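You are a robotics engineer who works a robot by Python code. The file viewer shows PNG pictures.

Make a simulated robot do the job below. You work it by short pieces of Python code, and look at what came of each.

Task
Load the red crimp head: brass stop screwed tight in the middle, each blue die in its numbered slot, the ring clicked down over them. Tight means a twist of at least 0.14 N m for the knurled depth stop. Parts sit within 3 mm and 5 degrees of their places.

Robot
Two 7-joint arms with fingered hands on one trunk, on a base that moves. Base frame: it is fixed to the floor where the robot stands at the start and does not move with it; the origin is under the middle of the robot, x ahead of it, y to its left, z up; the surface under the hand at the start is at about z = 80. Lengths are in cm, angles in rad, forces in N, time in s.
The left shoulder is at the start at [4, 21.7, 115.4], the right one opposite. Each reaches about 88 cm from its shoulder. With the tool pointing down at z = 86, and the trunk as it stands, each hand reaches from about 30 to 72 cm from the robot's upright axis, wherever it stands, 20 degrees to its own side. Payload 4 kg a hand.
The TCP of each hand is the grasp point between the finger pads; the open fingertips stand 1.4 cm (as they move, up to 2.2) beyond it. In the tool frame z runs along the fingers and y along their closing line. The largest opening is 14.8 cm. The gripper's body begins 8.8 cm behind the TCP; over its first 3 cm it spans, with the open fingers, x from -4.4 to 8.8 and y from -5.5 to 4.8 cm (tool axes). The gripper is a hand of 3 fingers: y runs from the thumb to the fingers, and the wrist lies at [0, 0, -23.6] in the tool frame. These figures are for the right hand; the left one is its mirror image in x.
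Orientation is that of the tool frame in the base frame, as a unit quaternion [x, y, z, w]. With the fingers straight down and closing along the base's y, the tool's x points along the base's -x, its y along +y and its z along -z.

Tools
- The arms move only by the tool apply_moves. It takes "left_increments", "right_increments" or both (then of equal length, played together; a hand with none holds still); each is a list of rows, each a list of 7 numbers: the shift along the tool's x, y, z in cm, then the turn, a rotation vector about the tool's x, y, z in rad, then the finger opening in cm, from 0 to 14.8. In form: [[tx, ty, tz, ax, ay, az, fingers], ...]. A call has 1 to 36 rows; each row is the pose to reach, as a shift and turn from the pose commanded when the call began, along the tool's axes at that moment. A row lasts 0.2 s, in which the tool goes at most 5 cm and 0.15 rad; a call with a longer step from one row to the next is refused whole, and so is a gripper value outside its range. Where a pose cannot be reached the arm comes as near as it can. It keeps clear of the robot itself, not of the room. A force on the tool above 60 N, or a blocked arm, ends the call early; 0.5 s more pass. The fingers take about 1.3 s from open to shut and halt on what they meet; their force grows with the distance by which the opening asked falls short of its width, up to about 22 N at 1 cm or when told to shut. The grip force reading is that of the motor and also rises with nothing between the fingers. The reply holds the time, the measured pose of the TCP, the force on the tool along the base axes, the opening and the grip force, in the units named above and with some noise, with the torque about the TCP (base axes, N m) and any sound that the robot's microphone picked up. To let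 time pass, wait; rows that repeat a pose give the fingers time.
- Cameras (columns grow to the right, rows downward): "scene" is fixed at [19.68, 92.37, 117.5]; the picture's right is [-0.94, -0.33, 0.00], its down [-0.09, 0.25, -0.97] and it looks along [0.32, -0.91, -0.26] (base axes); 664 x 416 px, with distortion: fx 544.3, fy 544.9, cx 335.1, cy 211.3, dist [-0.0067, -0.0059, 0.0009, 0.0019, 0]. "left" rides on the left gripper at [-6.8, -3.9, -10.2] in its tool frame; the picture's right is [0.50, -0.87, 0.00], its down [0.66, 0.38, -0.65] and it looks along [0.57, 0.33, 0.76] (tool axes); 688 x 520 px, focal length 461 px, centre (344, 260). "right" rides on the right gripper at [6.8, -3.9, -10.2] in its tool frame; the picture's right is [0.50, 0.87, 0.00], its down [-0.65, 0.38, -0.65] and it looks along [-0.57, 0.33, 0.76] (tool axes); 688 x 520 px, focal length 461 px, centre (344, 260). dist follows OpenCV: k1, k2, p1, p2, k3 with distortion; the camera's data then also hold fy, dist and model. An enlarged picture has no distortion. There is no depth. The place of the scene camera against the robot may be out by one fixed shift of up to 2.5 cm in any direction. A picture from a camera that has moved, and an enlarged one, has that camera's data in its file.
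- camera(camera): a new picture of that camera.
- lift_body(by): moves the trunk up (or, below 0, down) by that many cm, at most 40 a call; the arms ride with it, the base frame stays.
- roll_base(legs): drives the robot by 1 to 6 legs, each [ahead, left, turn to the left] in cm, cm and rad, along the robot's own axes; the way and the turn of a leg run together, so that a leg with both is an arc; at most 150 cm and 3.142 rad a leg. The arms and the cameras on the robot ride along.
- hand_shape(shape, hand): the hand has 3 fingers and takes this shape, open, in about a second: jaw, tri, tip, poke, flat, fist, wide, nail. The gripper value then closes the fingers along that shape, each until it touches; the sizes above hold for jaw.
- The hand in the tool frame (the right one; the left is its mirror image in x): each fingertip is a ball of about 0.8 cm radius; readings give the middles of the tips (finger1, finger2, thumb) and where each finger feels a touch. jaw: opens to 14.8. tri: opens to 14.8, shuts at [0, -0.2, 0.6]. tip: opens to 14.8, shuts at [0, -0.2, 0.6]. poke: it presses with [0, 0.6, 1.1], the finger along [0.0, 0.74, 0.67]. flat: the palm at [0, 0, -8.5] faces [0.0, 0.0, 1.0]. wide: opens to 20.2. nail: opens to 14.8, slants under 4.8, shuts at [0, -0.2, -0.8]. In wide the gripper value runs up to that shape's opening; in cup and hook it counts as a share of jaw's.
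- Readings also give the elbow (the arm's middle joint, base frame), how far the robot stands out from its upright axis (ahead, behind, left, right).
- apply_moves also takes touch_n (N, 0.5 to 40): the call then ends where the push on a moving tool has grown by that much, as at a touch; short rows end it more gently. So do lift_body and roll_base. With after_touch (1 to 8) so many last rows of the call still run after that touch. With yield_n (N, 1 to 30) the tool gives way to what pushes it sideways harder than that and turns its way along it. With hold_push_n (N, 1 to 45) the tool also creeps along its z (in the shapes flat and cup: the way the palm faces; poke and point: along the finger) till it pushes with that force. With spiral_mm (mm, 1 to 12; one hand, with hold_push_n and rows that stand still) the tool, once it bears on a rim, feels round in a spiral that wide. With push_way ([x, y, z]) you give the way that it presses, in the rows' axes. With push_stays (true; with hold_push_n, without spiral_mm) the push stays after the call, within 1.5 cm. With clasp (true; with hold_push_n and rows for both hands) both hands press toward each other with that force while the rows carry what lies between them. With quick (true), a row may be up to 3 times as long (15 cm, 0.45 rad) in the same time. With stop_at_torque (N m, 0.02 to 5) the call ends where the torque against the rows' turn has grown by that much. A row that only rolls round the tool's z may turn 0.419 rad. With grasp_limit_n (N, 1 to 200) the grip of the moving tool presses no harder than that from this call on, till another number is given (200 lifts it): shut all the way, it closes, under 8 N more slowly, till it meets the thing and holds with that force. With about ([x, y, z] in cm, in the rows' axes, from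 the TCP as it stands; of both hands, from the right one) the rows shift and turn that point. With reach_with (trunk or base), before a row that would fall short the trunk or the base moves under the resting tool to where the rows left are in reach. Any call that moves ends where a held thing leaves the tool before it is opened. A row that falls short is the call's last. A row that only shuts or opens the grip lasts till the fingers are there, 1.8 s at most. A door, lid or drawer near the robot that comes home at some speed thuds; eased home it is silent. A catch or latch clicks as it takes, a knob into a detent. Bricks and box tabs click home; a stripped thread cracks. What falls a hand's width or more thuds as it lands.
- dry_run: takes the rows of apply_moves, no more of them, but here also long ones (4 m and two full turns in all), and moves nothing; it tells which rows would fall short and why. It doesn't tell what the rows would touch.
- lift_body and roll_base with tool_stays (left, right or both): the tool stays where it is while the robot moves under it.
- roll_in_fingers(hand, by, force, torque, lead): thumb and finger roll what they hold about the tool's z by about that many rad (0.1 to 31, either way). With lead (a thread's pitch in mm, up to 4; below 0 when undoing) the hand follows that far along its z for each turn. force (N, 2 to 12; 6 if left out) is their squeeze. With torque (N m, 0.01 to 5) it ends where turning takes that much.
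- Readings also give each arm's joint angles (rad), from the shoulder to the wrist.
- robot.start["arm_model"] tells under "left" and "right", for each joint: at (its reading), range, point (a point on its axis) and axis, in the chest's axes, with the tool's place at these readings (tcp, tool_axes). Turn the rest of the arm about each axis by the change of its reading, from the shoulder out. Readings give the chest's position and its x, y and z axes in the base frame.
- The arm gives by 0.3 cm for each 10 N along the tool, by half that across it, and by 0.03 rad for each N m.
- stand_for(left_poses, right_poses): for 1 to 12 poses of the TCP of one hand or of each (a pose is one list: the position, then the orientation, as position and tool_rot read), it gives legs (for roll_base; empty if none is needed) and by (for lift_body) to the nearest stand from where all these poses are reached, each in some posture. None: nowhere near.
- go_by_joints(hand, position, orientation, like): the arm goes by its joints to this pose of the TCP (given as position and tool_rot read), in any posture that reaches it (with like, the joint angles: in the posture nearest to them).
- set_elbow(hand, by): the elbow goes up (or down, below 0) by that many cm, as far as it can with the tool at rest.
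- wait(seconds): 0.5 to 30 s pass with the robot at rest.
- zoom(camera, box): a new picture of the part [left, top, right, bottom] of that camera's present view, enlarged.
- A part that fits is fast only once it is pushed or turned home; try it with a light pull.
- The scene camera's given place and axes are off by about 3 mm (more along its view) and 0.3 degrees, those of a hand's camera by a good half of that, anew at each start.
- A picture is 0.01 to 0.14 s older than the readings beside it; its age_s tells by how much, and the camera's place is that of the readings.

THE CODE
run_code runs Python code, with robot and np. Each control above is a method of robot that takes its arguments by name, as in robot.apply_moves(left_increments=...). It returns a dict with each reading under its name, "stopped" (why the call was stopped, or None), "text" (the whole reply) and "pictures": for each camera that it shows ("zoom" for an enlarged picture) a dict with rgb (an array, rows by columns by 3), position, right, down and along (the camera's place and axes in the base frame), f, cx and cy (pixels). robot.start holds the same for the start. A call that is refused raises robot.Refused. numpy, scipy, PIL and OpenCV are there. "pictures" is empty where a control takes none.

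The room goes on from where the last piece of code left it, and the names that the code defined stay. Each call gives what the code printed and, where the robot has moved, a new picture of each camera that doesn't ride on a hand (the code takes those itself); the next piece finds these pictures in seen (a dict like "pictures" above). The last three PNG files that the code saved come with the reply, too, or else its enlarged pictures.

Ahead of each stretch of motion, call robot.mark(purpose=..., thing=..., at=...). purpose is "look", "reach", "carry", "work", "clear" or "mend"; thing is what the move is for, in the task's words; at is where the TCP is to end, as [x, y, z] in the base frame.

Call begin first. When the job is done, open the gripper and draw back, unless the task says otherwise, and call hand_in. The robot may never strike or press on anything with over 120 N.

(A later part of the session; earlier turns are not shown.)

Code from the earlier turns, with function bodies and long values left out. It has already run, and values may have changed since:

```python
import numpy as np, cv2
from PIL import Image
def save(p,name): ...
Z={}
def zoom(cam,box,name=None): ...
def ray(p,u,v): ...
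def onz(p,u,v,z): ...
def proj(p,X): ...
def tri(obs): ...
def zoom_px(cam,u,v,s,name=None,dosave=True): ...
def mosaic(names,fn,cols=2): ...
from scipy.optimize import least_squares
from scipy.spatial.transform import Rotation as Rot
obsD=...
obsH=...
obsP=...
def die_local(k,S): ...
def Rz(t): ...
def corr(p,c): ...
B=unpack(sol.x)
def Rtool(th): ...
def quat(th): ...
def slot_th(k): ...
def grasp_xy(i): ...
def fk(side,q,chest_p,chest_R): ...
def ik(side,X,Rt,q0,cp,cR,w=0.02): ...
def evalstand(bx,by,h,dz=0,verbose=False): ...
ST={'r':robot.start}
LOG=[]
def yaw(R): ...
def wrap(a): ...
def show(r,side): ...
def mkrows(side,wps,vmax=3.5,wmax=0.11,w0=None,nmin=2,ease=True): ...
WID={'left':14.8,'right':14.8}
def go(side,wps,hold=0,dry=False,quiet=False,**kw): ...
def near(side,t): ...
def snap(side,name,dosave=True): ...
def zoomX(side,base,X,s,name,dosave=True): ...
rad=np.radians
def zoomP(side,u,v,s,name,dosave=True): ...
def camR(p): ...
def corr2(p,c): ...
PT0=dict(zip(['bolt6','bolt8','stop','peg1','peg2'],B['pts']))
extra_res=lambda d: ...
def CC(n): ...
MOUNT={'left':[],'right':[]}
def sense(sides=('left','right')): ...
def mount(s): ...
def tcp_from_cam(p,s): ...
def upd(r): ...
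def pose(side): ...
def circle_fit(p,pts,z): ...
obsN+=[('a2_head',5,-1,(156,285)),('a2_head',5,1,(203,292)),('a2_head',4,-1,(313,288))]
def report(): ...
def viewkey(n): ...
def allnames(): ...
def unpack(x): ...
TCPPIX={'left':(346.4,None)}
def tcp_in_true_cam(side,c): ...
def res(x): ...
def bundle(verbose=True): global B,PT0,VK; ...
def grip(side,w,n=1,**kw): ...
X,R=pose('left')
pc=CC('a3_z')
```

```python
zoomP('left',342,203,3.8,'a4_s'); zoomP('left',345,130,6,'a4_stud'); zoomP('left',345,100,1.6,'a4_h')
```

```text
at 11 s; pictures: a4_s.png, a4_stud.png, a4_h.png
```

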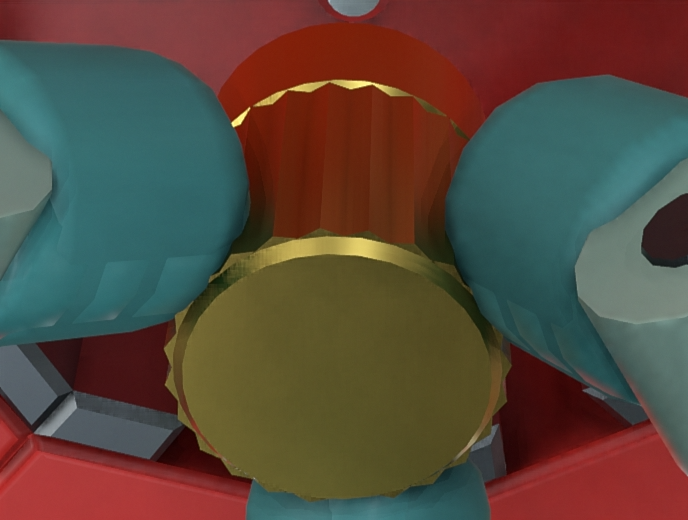

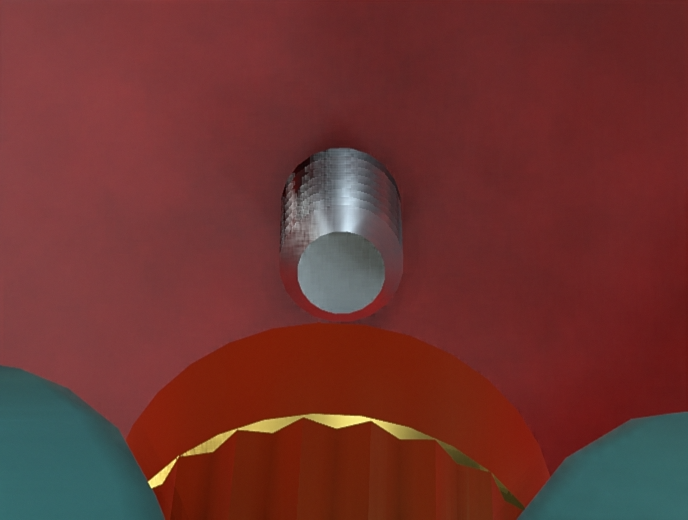

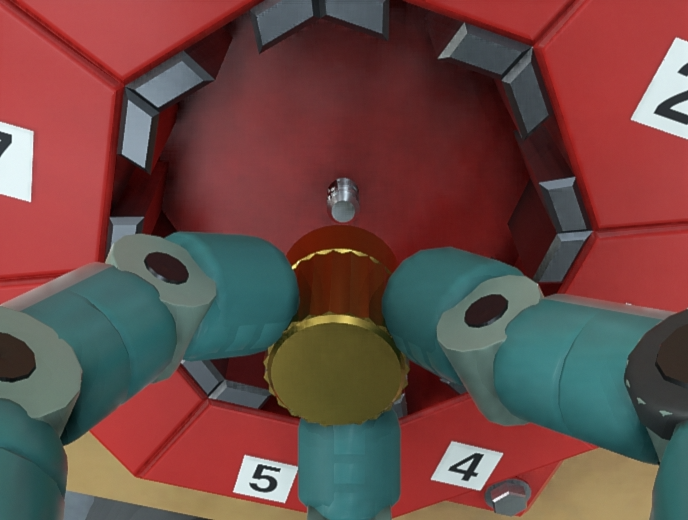

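```python
from scipy.ndimage import map_coordinates, gaussian_filter
def edgefit(views,model,x0,sig=None,ranges=(10,6,3,2),thr=2.0,draw=None,smooth=1.0,maskfn=None):
    """model(x,p)-> (pts Nx3, pts2 Nx3 slightly further along the edge); views: list of camera dicts"""
    x=np.array(x0,float); imgs=[gaussian_filter(np.asarray(p['rgb']).astype(float),(smooth,smooth,0)) for p in views]
    for rg in ranges:
        data=[]
        for p,im in zip(views,imgs):
            A,Bq,vis=model(x,p); a=proj(p,A); b=proj(p,Bq); t=b-a; t/=np.linalg.norm(t,axis=1)[:,None]+1e-9; n=np.c_[-t[:,1],t[:,0]]
            s=np.arange(-rg-1,rg+1.01,0.5); U=a[:,None,:]+s[None,:,None]*n[:,None,:]
            H,W=im.shape[:2]; ok=vis&((U[...,0]>1)&(U[...,0]<W-2)&(U[...,1]>1)&(U[...,1]<H-2)).all(1)
            prof=0
            for dt in (-2,0,2):
                V=U+dt*t[:,None,:]
                prof=prof+np.stack([map_coordinates(im[...,c],[V[...,1],V[...,0]],order=1,mode='nearest') for c in range(3)],-1)/3
            g=np.linalg.norm(prof[:,4:]-prof[:,:-4],axis=-1)/2; sc=s[2:-2]
            k=np.argmax(g*np.exp(-0.5*(sc/(1.2*rg))**2),1); gm=g[np.arange(len(k)),k]
            ok&=(gm>thr)&(k>0)&(k<len(sc)-1)
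            if maskfn is not None: ok&=maskfn(prof,k+2)
            kk=np.clip(k,1,len(sc)-2); i=np.arange(len(k)); den=g[i,kk-1]-2*g[i,kk]+g[i,kk+1]
            off=sc[kk]+0.5*np.clip(0.5*(g[i,kk-1]-g[i,kk+1])/np.where(np.abs(den)<1e-6,-1e-6,den),-1,1)
            data.append((p,ok,a+off[:,None]*n,n))
        def f(y):
            R=[]
            for p,ok,q,n in data:
                A=model(y,p)[0]; R.append((((proj(p,A)-q)*n).sum(1))[ok])
            if sig is not None: R.append((y-np.array(x0))/np.array(sig))
            return np.concatenate(R)
        s=least_squares(f,x,loss='cauchy',f_scale=max(1.0,rg/4)); x=s.x
    npts=sum(d[1].sum() for d in data); med=np.median(np.abs(s.fun[:npts]))
    if draw:
        ims=[]
        for p,ok,q,n in data:
            im=np.ascontiguousarray(np.asarray(p['rgb']).astype(np.uint8)); A,_,vis=model(x,p)
            for (u,v),o,vv in zip(proj(p,A),ok,vis):
                if vv and abs(u)<5000 and abs(v)<5000: cv2.circle(im,(int(round(u)),int(round(v))),1,(0,255,0) if o else (255,0,255),-1)
            ims.append(im)
        h=max(i.shape[0] for i in ims); Image.fromarray(np.hstack([np.pad(i,((0,h-i.shape[0]),(0,0),(0,0))) for i in ims])).save(draw)
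    return x,npts,med
def notteal(prof,k):
    i=np.arange(len(k)); ok=np.ones(len(k),bool)
    for d in (-4,4):
        c=prof[i,np.clip(k+d,0,prof.shape[1]-1)]
        ok&=~((c[:,1]>c[:,0]+12)&(c[:,2]<c[:,1]*1.3)&(c[:,2]>c[:,1]*0.8))
    return ok
def stop_model(x,p):
    Rm=Rot.from_rotvec([x[3],x[4],0]).as_matrix(); c=x[:3]
    a=np.linspace(0,2*np.pi,60,endpoint=False); ang=np.arctan2(p['position'][1]-c[1],p['position'][0]-c[0])
    b=np.linspace(-1.05,1.05,25)
    def pts(e): return np.vstack([np.c_[1.161*np.cos(a+ang+e),1.161*np.sin(a+ang+e),a*0],np.c_[1.245*np.cos(b+ang+e),1.245*np.sin(b+ang+e),b*0-3.28]])@Rm.T+c
    return pts(0),pts(0.01),np.r_[np.cos(a)>-0.4,np.ones(25,bool)]
pc=CC('a4_s'); X,R=pose('left')
def stop_pts(pc,top,bot,x0):
    def f(x):
        Rm=Rot.from_rotvec([x[3],x[4],0]).as_matrix(); n=Rm[:,2]; out=[]
        for pts,h,r in [(top,0,1.161),(bot,-3.28,1.245)]:
            c=x[:3]+h*n
            for u,v in pts:
                o,d=ray(pc,u,v); Q=o+d*((c-o)@n)/(d@n); out.append(np.linalg.norm(Q-c)-r)
        return out
    s=least_squares(f,x0); return s.x,np.round(s.fun,3)
x,f=stop_pts(pc,[(182,370),(492,372),(335,255),(338,497)],[(352,22),(222,90),(483,103),(280,40),(425,42)],np.r_[X+[0,0,.3],0,0]); print(x,f)
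x,n,m=edgefit([pc],stop_model,x,ranges=(4,3,2),draw='fit.png',maskfn=notteal); print(x,n,m,np.degrees(x[3:]))
ax=Rot.from_rotvec([x[3],x[4],0]).as_matrix()[:,2]; print('bottom',x[:3]-3.28*ax,'axis',ax,'tool',R.T@ax,R.T@(x[:3]-X))
print('stud',onz(CC('a4_stud'),341,272,B['pts']['stud'][2]))
print(ST['r']['text'])
```

```text
[43.078 17.926 88.349 -0.013 -0.039] [ 0.    -0.001 -0.    -0.003  0.003  0.016  0.007 -0.017 -0.001]
[43.062 17.923 88.316 -0.006 -0.036] 62 0.22092595645111157 [-0.362 -2.064]
bottom [43.181 17.903 85.038] axis [-0.036  0.006  0.999] tool [ 0.01   0.037 -0.999] [0.111 0.275 0.255]
stud [43.33  17.921 82.079]
clock: 11.1
left_position: [43.29, 17.83, 88.58]
left_tool_rot: [-0.501, 0.865, 0.002, 0.0]
left_contact_force: [-0.6, 0.9, -1.0]
left_torque: [0.0, 0.0, -0.03]
left_width: 2.1
left_gripper_force: 12.3
left_shape: tip
left_fingertips: [[-1.66, 0.88, 0.63], [1.78, 0.93, 0.55], [-0.02, -1.56, 0.49]]
left_touch: [[-1.21, 0.76, 0.67], [1.22, 0.66, 0.61], [-0.03, -1.15, 0.41]]
left_joint angles: [1.407, 0.731, -1.452, 2.056, -2.344, 2.004, 0.129]
left_elbow: [32.65, 43.83, 110.39]
right_position: [38.22, -3.36, 111.36]
right_tool_rot: [0.0, 1.0, 0.0, -0.001]
right_contact_force: [1.4, -0.3, -0.2]
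right_torque: [0.0, 0.0, 0.01]
right_width: 14.79
right_gripper_force: 0.0
right_shape: jaw
right_fingertips: [[7.15, 4.15, 0.56], [-7.08, 4.09, 0.61], [-0.01, -8.23, 0.62]]
right_joint angles: [1.89, 0.314, -1.295, 1.89, -1.986, 2.286, 2.41]
right_elbow: [37.56, -30.47, 127.42]
left joints allow a turn about the tool's z of: [3.316, -3.316]
trunk travel left (down, up): [-32.5, 18.1]
robot x, y, heading: [0.04, 0.04, -0.004]
stands out: [52.9, 27.6, 50.6, 36.4]
chest position: [0.64, 0.11, 115.31]
chest axes: [[1.0, 0.0, -0.0047], [0.0, 1.0, -0.0007], [0.0047, 0.0007, 1.0]]
at 11 s; pictures: fit.png
```

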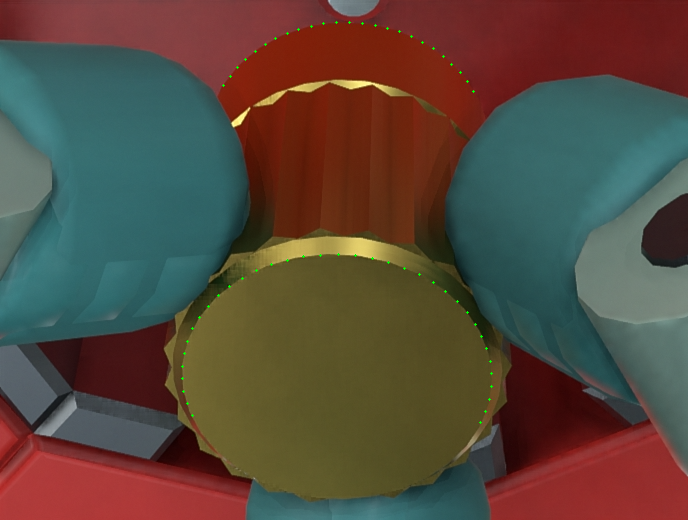

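```python
def rows_to(side,Xt,Rt,n,w=None,X0R0=None):
    p0,R0=X0R0 or pose(side); w=WID[side] if w is None else w
    rv=Rot.from_matrix(R0.T@Rt).as_rotvec(); d=R0.T@(np.array(Xt)-p0)
    return [list(np.r_[d*k/n,rv*k/n,w]) for k in range(1,n+1)]
def rows_poses(side,poses,w=None):
    p0,R0=pose(side); w=WID[side] if w is None else w
    return [list(np.r_[R0.T@(np.array(q[0])-p0),Rot.from_matrix(R0.T@q[1]).as_rotvec(),q[2] if len(q)>2 else w]) for q in poses]
def run(side,rows,**kw):
    rows=[[float(a) for a in r] for r in rows]
    r=upd(robot.apply_moves(**{side+'_increments':rows},**kw)); WID[side]=rows[-1][6]; show(r,side); return r
X,R=pose('left')
bot_t=R.T@(x[:3]-3.28*ax-X)
Rn=Rot.from_rotvec([-x[3]*0.8,-x[4]*0.8,0]).as_matrix()@R
stud=np.array([43.32,17.92,82.08])
T=lambda h: stud+[0,0,h]-Rn@bot_t
print(T(0))
Rh=Rot.from_rotvec([-x[3]*0.4,-x[4]*0.4,0]).as_matrix()@R
ps=[((X+T(1.8))/2,Rh),(T(1.8),Rn),(T(1.2),Rn),(T(0.7),Rn)]+[(T(h),Rn) for h in np.arange(0.45,-0.9,-0.15)]
robot.mark(purpose='carry',thing='brass stop',at=[float(a) for a in T(0)])
r=run('left',rows_poses('left',ps),touch_n=3)
X,R=pose('left'); print('bottom',X+R@bot_t)
snap('left','a5'); zoomP('left',342,200,3.4,'a5_s')
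Image.fromarray(np.asarray(Z['a2_head']['rgb']).astype(np.uint8)[140:250,130:240]).resize((660,660),Image.BICUBIC).save('thr.png')
```

```text
[43.597 17.881 85.606]
left t 14.3 stopped stopped in row 13 (left hand): the force on the tool changed by as much as was asked; the commanded pose now lies on the row's line, as far along as the tool got p [43.562 17.878 85.168] yaw 150.1 z [-0.021  0.004 -1.   ] F [1.6, -1.2, -1.1] T [0.01, -0.06, 0.02] w 1.95 g 12.4
   q [1.344, 0.719, -1.478, 2.011, -2.37, 1.95, 0.126] tips [[-1.63, 1.07, 0.66], [1.56, 0.97, 0.59], [0.0, -1.65, 0.64]] elbow [32.62, 43.29, 108.96]
    ["left joints allow a turn about the tool's z of: [3.316, -3.316]", "stopped in row 13 (left hand): the force on the tool changed by as much as was asked; the commanded pose now lies on the row's line, as far along as the tool got", 'left_touch: [[-1.11, 0.81, 0.67], [1.18, 0.75, 0.64], [0.06, -0.96, 0.63]]', "left joints allow a turn about the tool's z of: [3.316, -3.316]"]
bottom [43.314 17.9   81.639]
at 14 s; pictures: scene, a5.png, a5_s.png, thr.png
```

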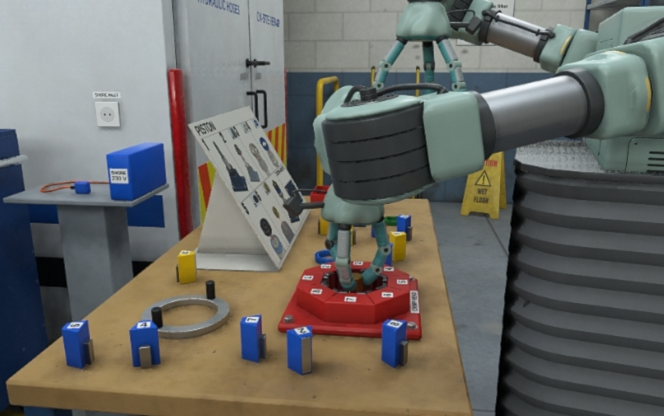

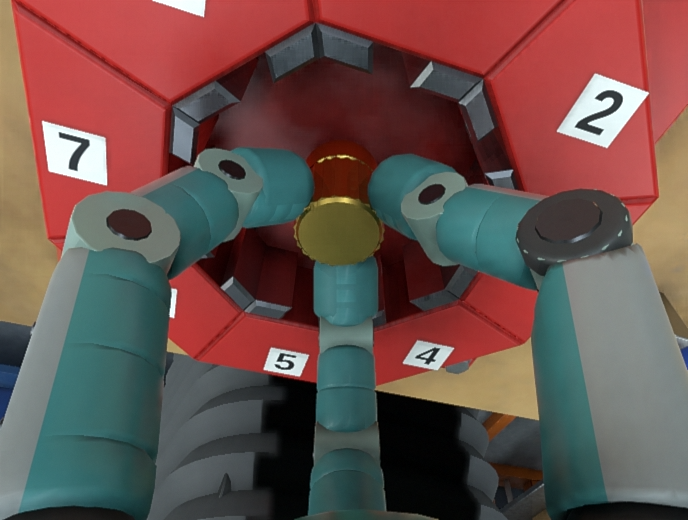

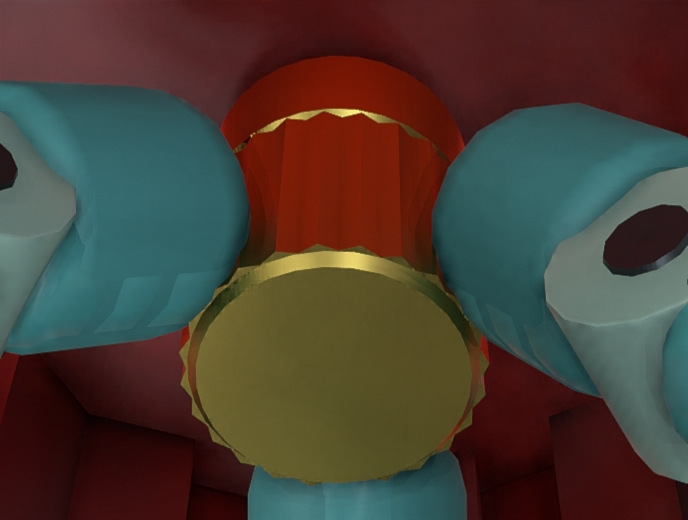

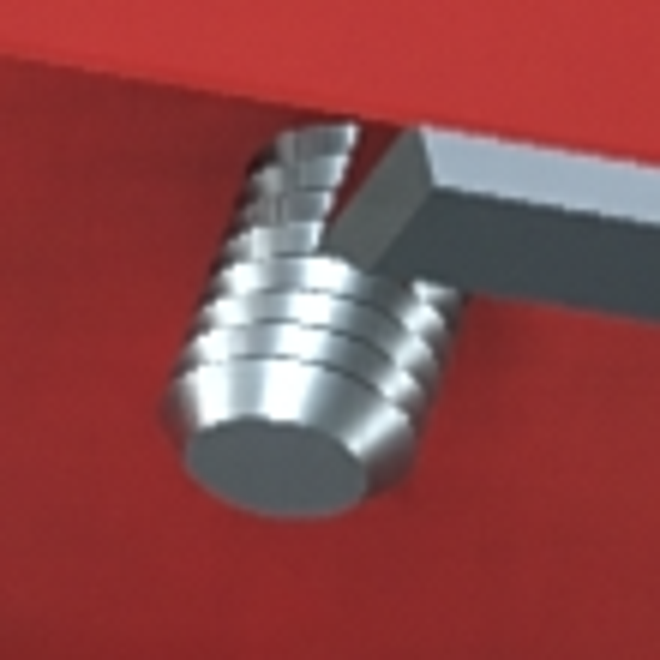

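```python
pc=CC('a5_s'); X,R=pose('left')
x,f=stop_pts(pc,[(195,372),(474,372),(335,267),(335,483)],[(347,56),(224,125),(464,133)],np.r_[X+[0,0,-.3],0,0]); print(x,f)
x,n,m=edgefit([pc],stop_model,x,ranges=(4,3,2),draw='fit.png',maskfn=notteal); print(x,n,m,np.degrees(x[3:]))
ax=Rot.from_rotvec([x[3],x[4],0]).as_matrix()[:,2]; print('bottom',x[:3]-3.28*ax,'axis',ax,'tool',R.T@ax,R.T@(x[:3]-X))
obsH[('a4_h','i')]={7:(122,85),1:(535,46),2:(594,231),5:(208,401)}
obsH[('a5','i')]={8:(315,22),7:(169,104),1:(485,78),5:(247,311)}
obsP['stud'].append(('a4_stud',341,272))
for n in ['a4_h','a5']:
    hx,hy,hz,ht,Ro,Ri=B['head'][:6]; o=obsH[(n,'i')]; a=ht-(np.array(list(o))-0.5)*np.pi/4
    print(proj(CC(n),np.c_[hx+Ri*np.cos(a),hy+Ri*np.sin(a),a*0+hz])-np.array(list(o.values())))
```

```text
[43.297 17.99  85.     0.002 -0.019] [ 0.001  0.001 -0.    -0.002 -0.007  0.006  0.006]
[43.227 17.965 84.887  0.012 -0.02 ] 62 0.16115782756514757 [ 0.666 -1.134]
bottom [43.292 18.003 81.608] axis [-0.02  -0.012  1.   ] tool [ 0.027  0.031 -0.999] [0.09  0.328 0.288]
[[ 2.049  5.551]
 [-5.18   5.92 ]
 [-3.612  3.85 ]
 [-0.733 -0.606]]
[[ 3.381  1.914]
 [ 6.014  3.009]
 [ 0.238  2.414]
 [-1.509  1.281]]
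at 14 s; pictures: fit.png
```

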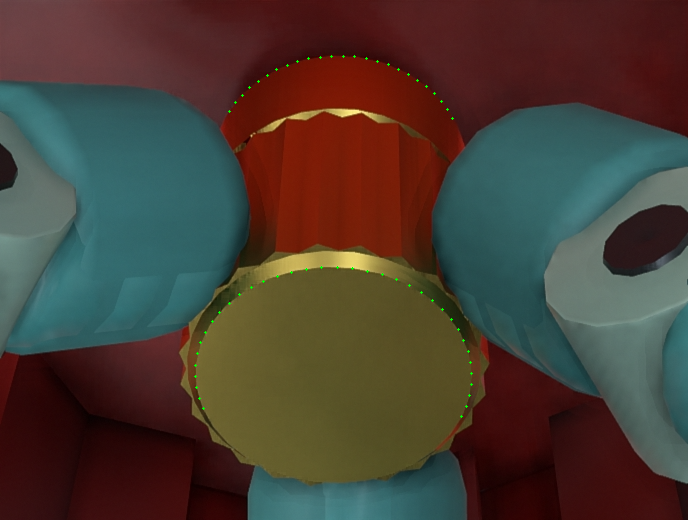

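```python
del obsH[('a4_h','i')], obsH[('a5','i')]
robot.mark(purpose='work',thing='brass stop',at=[43.3,17.92,84.6])
r=run('left',[[0,0,0,0,0,0,0]]*4,hold_push_n=3)
snap('left','a6',False); zoomP('left',342,200,3.4,'a6_s',False)
def fitstop(n,x):
    x,k,m=edgefit([CC(n)],stop_model,x,ranges=(12,8,4,2),draw='fit.png',maskfn=notteal)
    X,R=pose('left'); ax=Rot.from_rotvec([x[3],x[4],0]).as_matrix()[:,2]
    print(x,k,m,'tilt',np.degrees(x[3:]),'bottom',x[:3]-3.28*ax,'top in tool',R.T@(x[:3]-X)); return x
x=fitstop('a6_s',x)
```

```text
left t 15.3 stopped None p [43.551 17.851 85.107] yaw 150.1 z [-0.02   0.003 -1.   ] F [2.3, 0.5, 2.4] T [-0.02, -0.02, 0.02] w 2.06 g 11.9
   q [1.342, 0.719, -1.478, 2.009, -2.372, 1.948, 0.126] tips [[-1.63, 1.07, 0.66], [1.57, 0.93, 0.5], [-0.06, -1.63, 0.48]] elbow [32.62, 43.29, 108.96]
    ["left joints allow a turn about the tool's z of: [3.316, -3.316]", 'left_mean force: [2.55, 0.35, 0.4]', 'left_touch: [[-1.23, 0.82, 0.57], [1.07, 0.82, 0.57], [0.01, -1.12, 0.5]]', "left joints allow a turn about the tool's z of: [3.316, -3.316]"]
[43.229 17.955 84.883  0.012 -0.02 ] 60 0.14061221421370057 tilt [ 0.673 -1.165] bottom [43.295 17.994 81.603] top in tool [0.069 0.327 0.231]
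at 15 s; pictures: scene, fit.png
```

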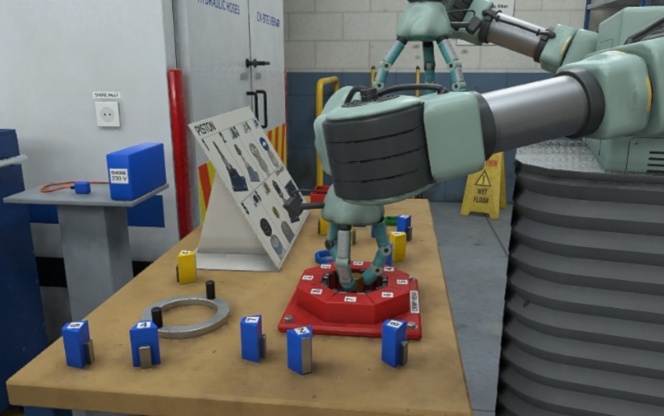

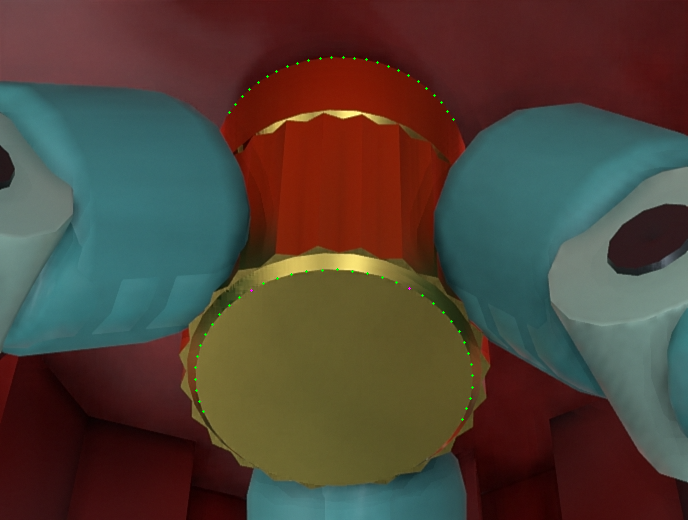

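```python
r=upd(robot.roll_in_fingers(hand='left',by=2.5,force=5,torque=0.1,lead=1.25)); show(r,'left'); WID['left']=r['left_width']
snap('left','a7',True); zoomP('left',342,200,3.4,'a7_s',False)
x=fitstop('a7_s',x)
```

```text
left t 23.8 stopped None p [43.387 17.966 85.055] yaw 6.6 z [-0.025  0.003 -1.   ] F [-0.8, 0.4, 0.3] T [-0.02, -0.01, 0.03] w 2.81 g 0.0
   q [1.667, 0.688, -1.934, 2.012, -2.054, 1.517, -2.154] tips [[-2.02, 1.24, 0.72], [1.97, 1.23, 0.59], [-0.05, -2.28, 0.53]] elbow [33.88, 42.94, 117.45]
    ['fingers rolled: 2.496', 'strokes: 2', 'left_mean force: [-0.17, 0.04, 0.61]']
[42.971 17.037 86.582  0.058 -0.032] 26 0.49613119575977094 tilt [ 3.341 -1.832] bottom [43.076 17.229 83.309] top in tool [-0.865 -0.559 -1.518]
at 24 s; pictures: scene, a7.png, fit.png
```

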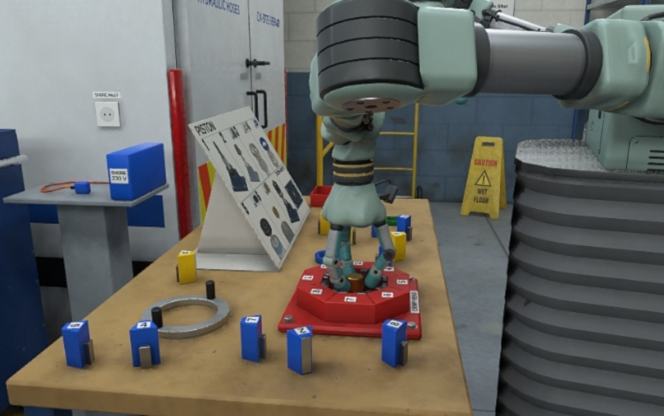

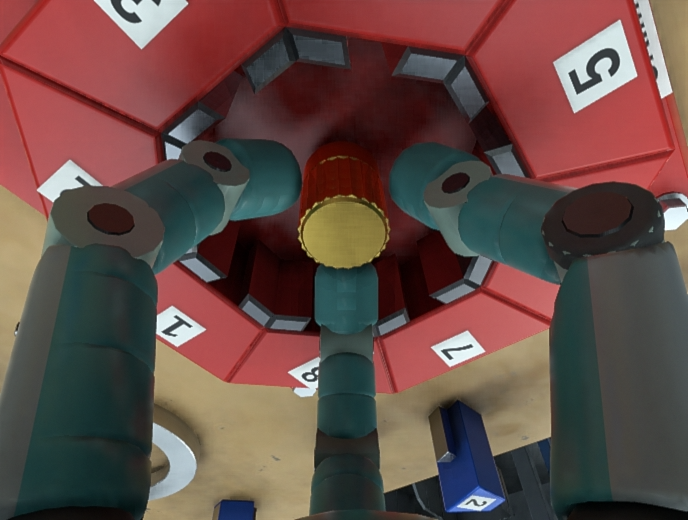

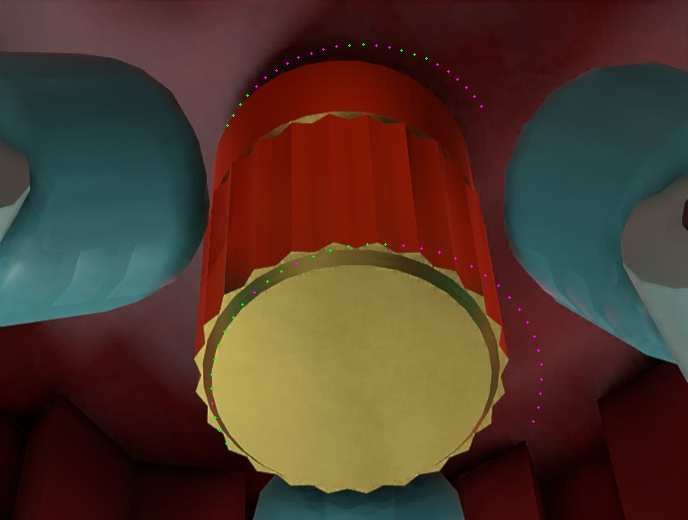

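```python
pc=CC('a7_s'); X,R=pose('left')
x,f=stop_pts(pc,[(212,372),(492,372),(353,265),(353,487)],[(342,60),(222,143),(464,143)],np.r_[43.3,17.9,84.8,0,0]); print(x,f)
x,k,m=edgefit([pc],stop_model,x,ranges=(4,3,2),draw='fit.png',maskfn=notteal); print(x,k,m,np.degrees(x[3:]), R.T@(x[:3]-X))
zoomP('left',345,200,1.6,'a7_h'); zoomP('left',468,455,4,'a7_d2')
print(LOG[-1])
```

```text
[43.543 18.048 84.955 -0.015  0.007] [-0.001 -0.001  0.001  0.004  0.009 -0.01  -0.009]
[43.552 18.054 84.935 -0.02   0.006] 62 0.1880660066837701 [-1.134  0.351] [0.067 0.177 0.116]
clock: 23.8
left_position: [43.21, 17.94, 84.96]
left_tool_rot: [0.665, 0.747, -0.008, -0.01]
left_contact_force: [-0.8, 0.4, 0.3]
left_mean force: [-0.17, 0.04, 0.61]
left_torque: [-0.02, -0.01, 0.03]
left_width: 2.81
left_gripper_force: 0.0
left_shape: tip
left_fingertips: [[-2.02, 1.24, 0.72], [1.97, 1.23, 0.59], [-0.05, -2.28, 0.53]]
left_joint angles: [1.667, 0.688, -1.934, 2.012, -2.054, 1.517, -2.154]
left_elbow: [33.88, 42.94, 117.45]
right_position: [38.2, -3.36, 111.38]
right_tool_rot: [0.0, 1.0, 0.0, -0.001]
right_contact_force: [-0.3, -0.1, -0.4]
right_mean force: [-0.03, 0.05, 0.17]
right_torque: [0.01, 0.0, 0.01]
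right_width: 14.79
right_gripper_force: 0.1
right_shape: jaw
right_fingertips: [[7.15, 4.15, 0.56], [-7.08, 4.09, 0.61], [-0.01, -8.23, 0.62]]
right_joint angles: [1.887, 0.314, -1.295, 1.894, -1.988, 2.283, 2.414]
right_elbow: [37.87, -30.17, 127.61]
trunk travel left (down, up): [-32.4, 18.2]
robot x, y, heading: [0.04, 0.04, -0.004]
stands out: [50.0, 27.6, 50.0, 36.4]
chest position: [0.5, 0.17, 115.41]
chest axes: [[1.0, 0.0, -0.0045], [0.0, 1.0, -0.0007], [0.0045, 0.0007, 1.0]]
fingers rolled: 2.496
strokes: 2
at 24 s; pictures: fit.png, a7_h.png, a7_d2.png
```

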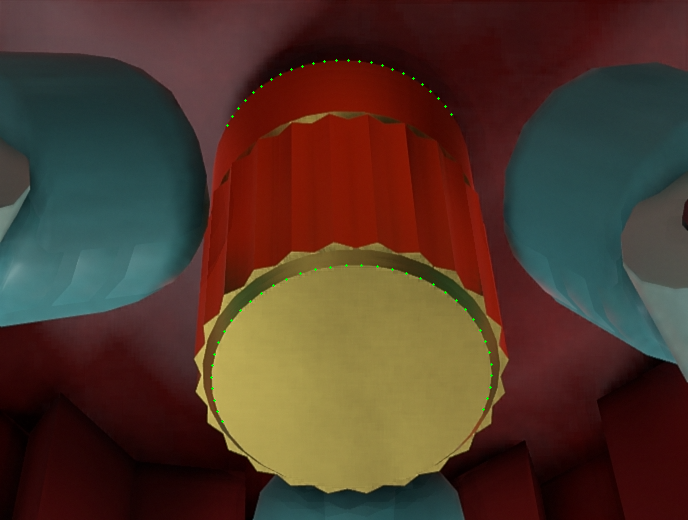

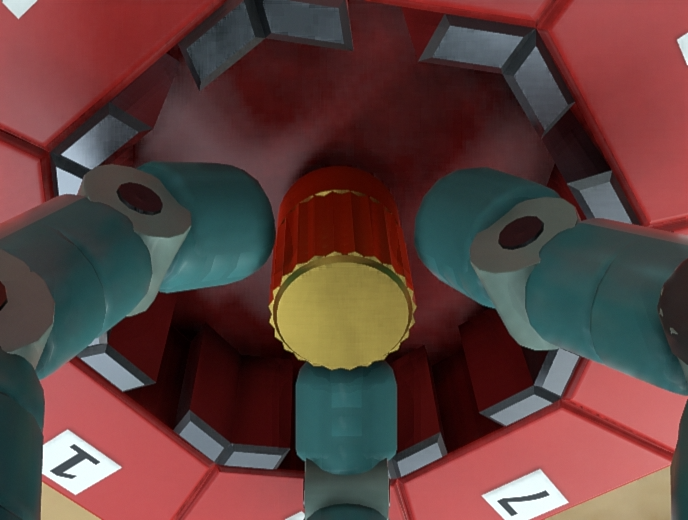

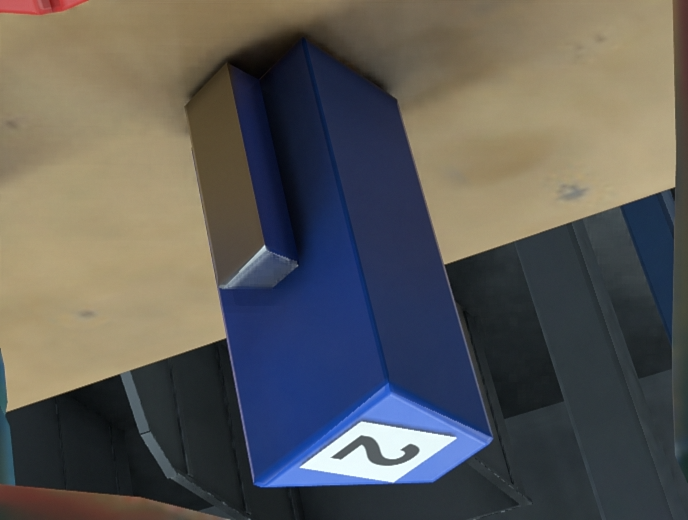

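```python
X,R=pose('left'); th=yaw(R)
Xm=(X+np.array(ST['r']['left_position']))/2
r=run('left',rows_to('left',[43.40,17.98,84.5],Rtool(th),2,w=2.81,X0R0=(Xm,R)))
r=upd(robot.roll_in_fingers(hand='left',by=31,force=6,torque=0.2,lead=1.25)); show(r,'left'); WID['left']=r['left_width']
snap('left','a8',True); zoomP('left',342,200,3.4,'a8_s',True)
```

```text
left t 24.7 stopped None p [43.351 18.012 84.51 ] yaw 6.7 z [-0.002  0.001 -1.   ] F [-0.5, 0.6, -0.1] T [0.02, -0.01, -0.01] w 2.65 g 0.0
   q [1.656, 0.693, -1.939, 2.026, -2.087, 1.501, -2.128] tips [[-1.93, 1.08, 0.71], [1.89, 1.02, 0.63], [-0.01, -2.17, 0.64]] elbow [33.95, 42.77, 116.97]
    ["left joints allow a turn about the tool's z of: [0.873, -5.76]", "left joints allow a turn about the tool's z of: [0.873, -5.76]"]
left t 90.2 stopped None p [43.364 17.967 85.056] yaw -23.8 z [-0.004 -0.004 -1.   ] F [0.2, 0.9, 0.5] T [0.03, 0.0, 0.01] w 4.93 g 0.1
   q [1.765, 0.663, -2.072, 2.032, -1.99, 1.374, -2.609] tips [[-2.8, 1.57, 0.55], [2.76, 1.6, 0.59], [-0.05, -3.21, 0.63]] elbow [33.94, 42.23, 119.87]
    ['fingers rolled: 16.232', 'strokes: 6', 'left_mean force: [0.14, 0.02, -0.33]']
at 90 s; pictures: scene, a8.png, a8_s.png
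```

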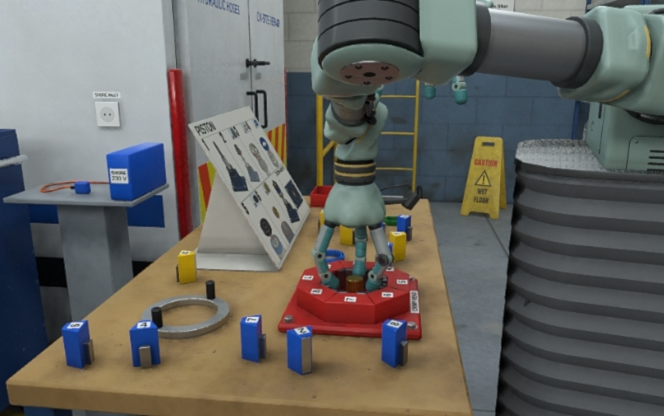

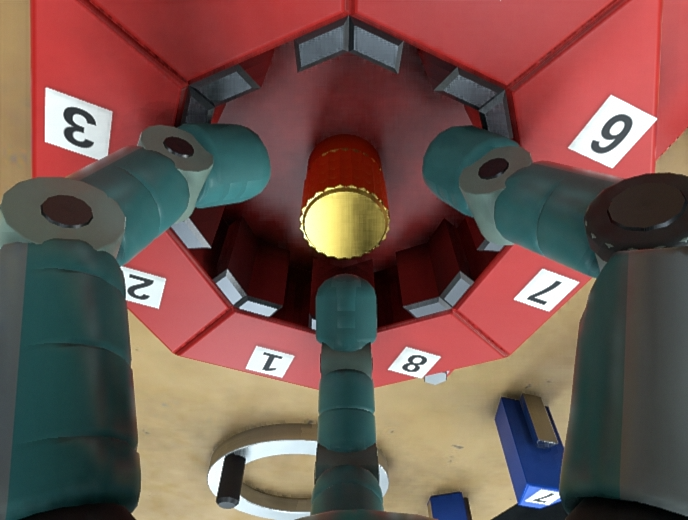

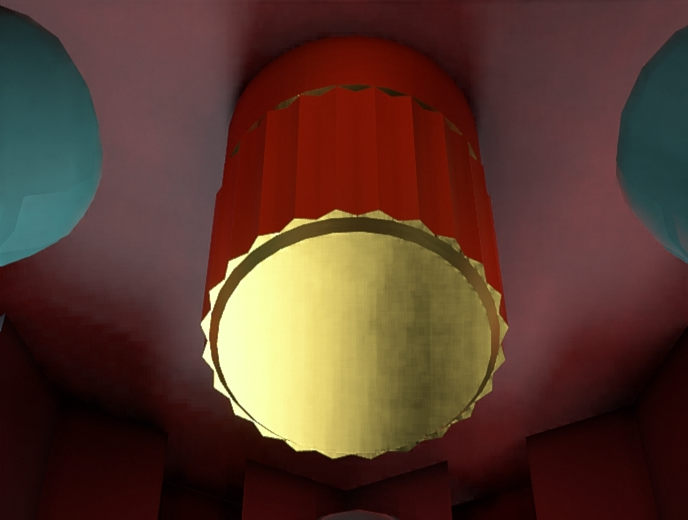

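```python
print(LOG[-1]); print({k:v for k,v in ST['r'].items() if not k.startswith(('left','right')) and k!='text'})
pc=CC('a8_s'); X,R=pose('left')
x,f=stop_pts(pc,[(217,345),(492,345),(354,231),(354,454)],[(352,37),(240,97),(466,97)],np.r_[43.3,17.9,84.8,0,0]); print(x,f)
x,k,m=edgefit([pc],stop_model,x,ranges=(4,3,2),draw='fit.png',maskfn=notteal); print(x,k,m,np.degrees(x[3:]), R.T@(x[:3]-X))
```

```text
clock: 90.2
left_position: [43.37, 17.99, 85.0]
left_tool_rot: [0.838, 0.546, -0.003, 0.0]
left_contact_force: [0.2, 0.9, 0.5]
left_mean force: [0.14, 0.02, -0.33]
left_torque: [0.03, 0.0, 0.01]
left_width: 4.93
left_gripper_force: 0.1
left_shape: tip
left_fingertips: [[-2.8, 1.57, 0.55], [2.76, 1.6, 0.59], [-0.05, -3.21, 0.63]]
left_joint angles: [1.765, 0.663, -2.072, 2.032, -1.99, 1.374, -2.609]
left_elbow: [33.94, 42.23, 119.87]
right_position: [38.2, -3.36, 111.37]
right_tool_rot: [0.0, 1.0, 0.0, -0.001]
right_contact_force: [0.3, -0.3, -0.9]
right_mean force: [0.05, 0.13, -0.04]
right_torque: [0.02, 0.03, 0.02]
right_width: 14.79
right_gripper_force: 0.0
right_shape: jaw
right_fingertips: [[7.15, 4.15, 0.56], [-7.08, 4.09, 0.61], [-0.01, -8.23, 0.62]]
right_joint angles: [1.887, 0.314, -1.295, 1.894, -1.988, 2.283, 2.414]
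right_elbow: [37.87, -30.17, 127.61]
trunk travel left (down, up): [-32.6, 18.0]
robot x, y, heading: [0.04, 0.04, -0.004]
stands out: [49.6, 27.6, 49.6, 36.4]
chest position: [0.5, 0.17, 115.41]
chest axes: [[1.0, 0.0, -0.0046], [0.0, 1.0, -0.0007], [0.0046, 0.0007, 1.0]]
fingers rolled: 16.232
strokes: 6
{'stopped': None, 'clock': 90.2, 'trunk travel left (down, up)': [-32.6, 18.0], 'robot x, y, heading': [0.04, 0.04, -0.004], 'stands out': [49.6, 27.6, 49.6, 36.4], 'chest position': [0.5, 0.17, 115.41], 'chest axes': [[1.0, 0.0, -0.0046], [0.0, 1.0, -0.0007], [0.0046, 0.0007, 1.0]], 'fingers rolled': 16.232, 'strokes': 6, 'pictures': {}}
[43.426 17.914 84.641 -0.008  0.009] [-0.006 -0.006  0.002  0.001 -0.012  0.012  0.012]
[43.478 17.945 84.544 -0.013  0.014] 62 0.22067163453495633 [-0.768  0.814] [0.028 0.113 0.512]
at 90 s; pictures: fit.png
```

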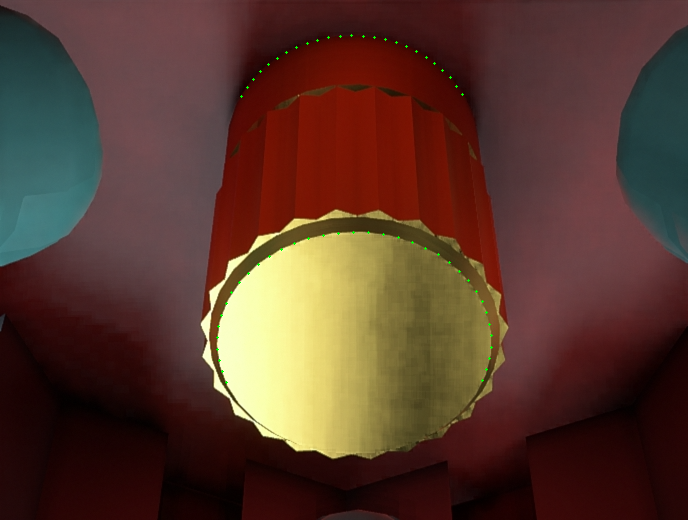

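```python
X,R=pose('left'); th=yaw(R)
r=run('left',rows_to('left',[43.39,17.98,84.2],Rtool(th),3,w=3.2))
r=upd(robot.roll_in_fingers(hand='left',by=14,force=6,torque=0.2,lead=1.5)); show(r,'left'); WID['left']=r['left_width']
snap('left','a9',True); zoomP('left',342,200,3.4,'a9_s',True)
```

```text
left t 91.4 stopped None p [43.48  18.149 84.23 ] yaw -23.8 z [-0.004 -0.001 -1.   ] F [-0.1, -0.1, 0.4] T [0.01, 0.04, -0.02] w 3.15 g 0.1
   q [1.747, 0.658, -2.075, 2.025, -2.004, 1.363, -2.601] tips [[-1.76, 1.19, 0.57], [1.8, 1.09, 0.49], [-0.05, -2.27, 0.48]] elbow [34.08, 41.69, 119.12]
    ["left joints allow a turn about the tool's z of: [0.524, -6.283]", 'left_touch: [[-3.84, 2.04, -0.28], -, -]', "left joints allow a turn about the tool's z of: [0.524, -6.283]"]
left t 138.6 stopped the twist at the wrist rose to the torque asked for p [43.6   18.159 84.388] yaw 89.7 z [-0.001  0.004 -1.   ] F [-0.2, 0.1, 0.5] T [0.05, -0.02, -0.01] w 3.19 g 0.0
   q [1.559, 0.714, -1.808, 2.025, -2.176, 1.623, -0.737] tips [[-1.9, 1.32, 0.5], [2.08, 1.08, 0.63], [0.04, -2.3, 0.63]] elbow [33.55, 43.22, 114.68]
    ['fingers rolled: 4.102', 'strokes: 5', 'stopped: the twist at the wrist rose to the torque asked for', 'left_mean force: [-0.25, -0.14, 0.53]']
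at 139 s; pictures: scene, a9.png, a9_s.png
```

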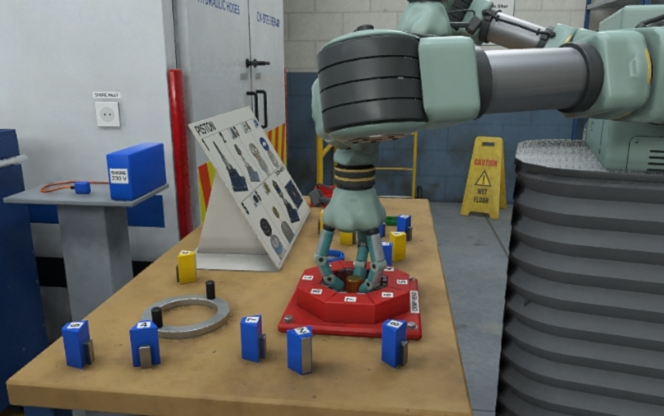

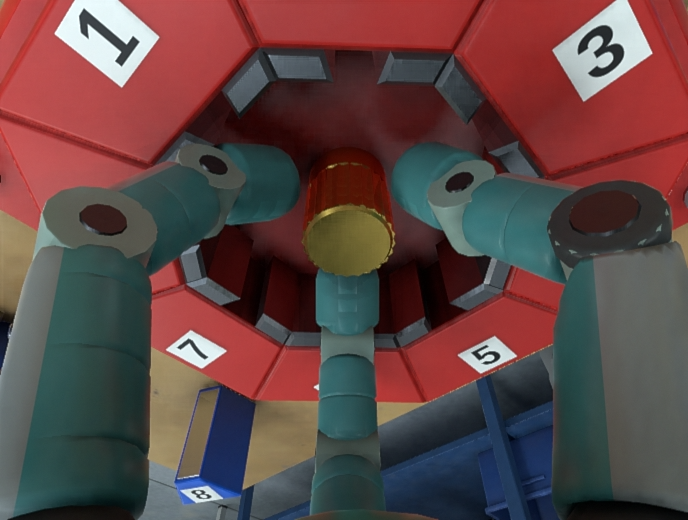

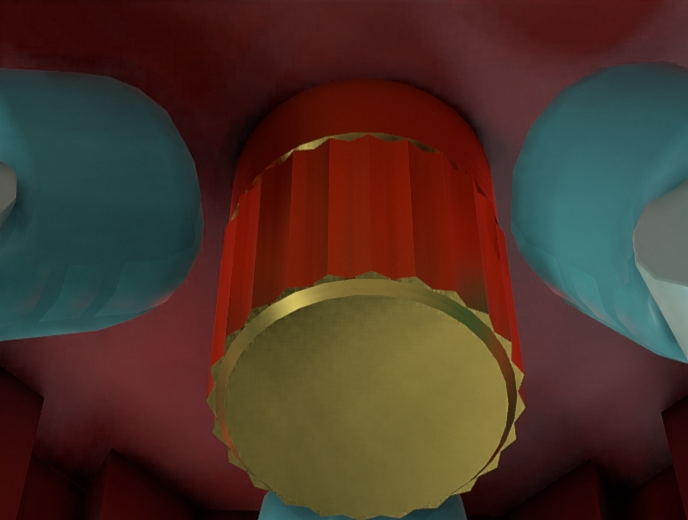

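```python
pc=CC('a9_s'); X,R=pose('left'); print(ST['r']['left_position'])
x,f=stop_pts(pc,[(224,400),(508,400),(366,297),(366,513)],[(364,80),(247,135),(480,137)],np.r_[43.3,17.9,84.8,0,0]); print(x,f)
x,k,m=edgefit([pc],stop_model,x,ranges=(4,3,2),draw='fit.png',maskfn=notteal); print(x,k,m,np.degrees(x[3:]), R.T@(x[:3]-X))
# label geometry from the earlier view
pa=corr2(Z['a1_head'],B['left']+B['views'][viewkey('a1_head')])
hx,hy,hz,ht=B['head'][:4]
for k,c4 in {1:[(311,81),(373,83),(372,137),(313,136)],2:[(513,161),(573,162),(563,211),(507,210)],8:[(117,150),(176,151),(183,201),(127,200)]}.items():
    print(k,[np.round(Rz(-(ht-(k-1)*np.pi/4))@(onz(pa,u,v,hz)-[hx,hy,hz]),2)[:2] for u,v in c4])
zoomP('left',345,60,2,'a9_h')
```

```text
[43.5, 17.99, 84.24]
[43.405 18.267 84.604 -0.012 -0.028] [ 0.001  0.001 -0.    -0.006 -0.03   0.024  0.024]
[43.417 18.261 84.606 -0.008 -0.02 ] 62 0.24801794099987928 [-0.457 -1.125] [ 0.184  0.102 -0.218]
1 [array([7.95, 0.8 ]), array([ 7.95, -0.75]), array([ 6.41, -0.71]), array([6.39, 0.82])]
2 [array([7.25, 0.98]), array([ 8.39, -0.13]), array([ 7.23, -1.16]), array([ 6.13, -0.09])]
8 [array([8.32, 0.12]), array([ 7.24, -0.98]), array([6.15, 0.12]), array([7.2 , 1.21])]
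at 139 s; pictures: fit.png, a9_h.png
```

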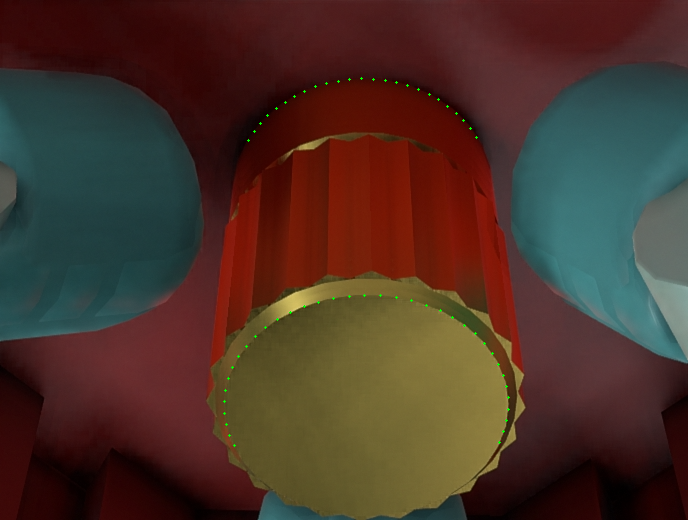

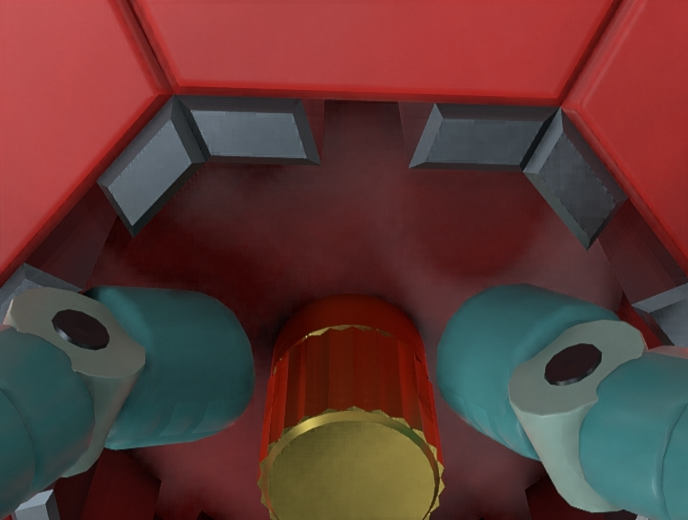

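```python
def seg(a,b,n,m=0.12):
    a=np.array(a,float);b=np.array(b,float);t=np.linspace(m,1-m,n)[:,None]
    P0=a+(b-a)*t; return P0,P0+(b-a)/np.linalg.norm(b-a)*0.01
T8=np.tan(np.pi/8)
def head_edges(S,lips=True,skip=()):
    hs,zt_,zb,ins,Rl,nh,nb,Rb=S; A=[];Bq=[];tag=[]
    def add(s,t): A.append(s[0]);Bq.append(s[1]);tag.extend([t]*len(s[0]))
    for k in range(1,9):
        Rk=Rz(-(k-1)*np.pi/4); c=Rk@[7.19,0,0.0]
        sq=[c+[hs,hs,0],c+[hs,-hs,0],c+[-hs,-hs,0],c+[-hs,hs,0]]
        for i in range(4): add(seg(sq[i],sq[(i+1)%4],5),0)
        if lips and k not in skip:
            for sg in (1,-1):
                f=lambda x,y,z:Rk@[x,sg*y,z]
                sl=(nb-nh)/(Rb-Rl); q=ins*np.hypot(1,sl)
                add(seg(f(Rl,nh,zb),f(Rl,Rl*T8,zb),4),k)
                add(seg(f(Rl,nh,zb),f(Rb,nb,zb),3,0.2),k)
                x0,x1=Rl+ins,Rb-ins
                t=[f(x0,nh+sl*ins+q,zt_),f(x0,x0*T8-ins*1.08,zt_),f(x1,x1*T8-ins*1.08,zt_),f(x1,nb-sl*ins+q,zt_)]
                add(seg(t[0],t[1],4),k);add(seg(t[2],t[3],4),k);add(seg(t[3],t[0],2,0.3),k)
    return np.vstack(A),np.vstack(Bq),np.array(tag)
def Rpose(x): return Rot.from_rotvec([x[4],x[5],0]).as_matrix()@Rz(x[3])
HS=np.array([0.77,0.0,-0.15,0.13,4.29,0.49,0.74,4.98])
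H0=np.r_[43.35,17.95,84.13,0.223,0,0]
def fithead(names,x0=None,ranges=(14,8,4,2),draw=None,lips=True,skip=(),tilt=0.004,S=None):
    E=head_edges(HS if S is None else S,lips,skip)
    def model(x,p):
        Rm=Rpose(x); return E[0]@Rm.T+x[:3],E[1]@Rm.T+x[:3],np.ones(len(E[0]),bool)
    x0=H0 if x0 is None else x0
    return edgefit([CC(n) for n in names],model,x0,sig=[.5,.5,.5,.03,tilt,tilt],ranges=ranges,draw=draw,maskfn=notteal,thr=3)
HV={}
for names in [['a1_head','a1_in'],['r_head','r_in'],['a2_head'],['a4','a4_h'],['a5'],['a7','a7_h'],['a8'],['a9','a9_h']]:
    x,k,m=fithead(names,lips=False,ranges=(12,8,4,2)); HV[tuple(names)]=x; print(names,x,k,m)
x,k,m=fithead(['a1_head','a1_in'],HV[('a1_head','a1_in')],draw='fit.png',ranges=(3,2))
```

```text
['a1_head', 'a1_in'] [43.453 17.87  84.549  0.224  0.002  0.   ] 195 0.4960748700877248
['r_head', 'r_in'] [43.13  17.575 84.683  0.222 -0.001 -0.001] 280 0.37481858970405774
['a2_head'] [43.461 17.996 84.395  0.223  0.004 -0.002] 83 0.4417552995100304
['a4', 'a4_h'] [43.456 17.996 84.514  0.223  0.007 -0.003] 155 0.4337013449254911
['a5'] [43.362 18.043 84.432  0.222  0.005 -0.003] 96 0.4198020592822048
['a7', 'a7_h'] [43.498 17.904 84.543  0.222 -0.004 -0.001] 129 0.550649508664057
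['a8'] [43.37  17.852 84.46   0.223 -0.005  0.003] 114 0.36011718596612274
['a9', 'a9_h'] [43.541 18.169 84.482  0.221  0.007 -0.001] 71 0.43163309924457616
at 139 s; pictures: fit.png
```

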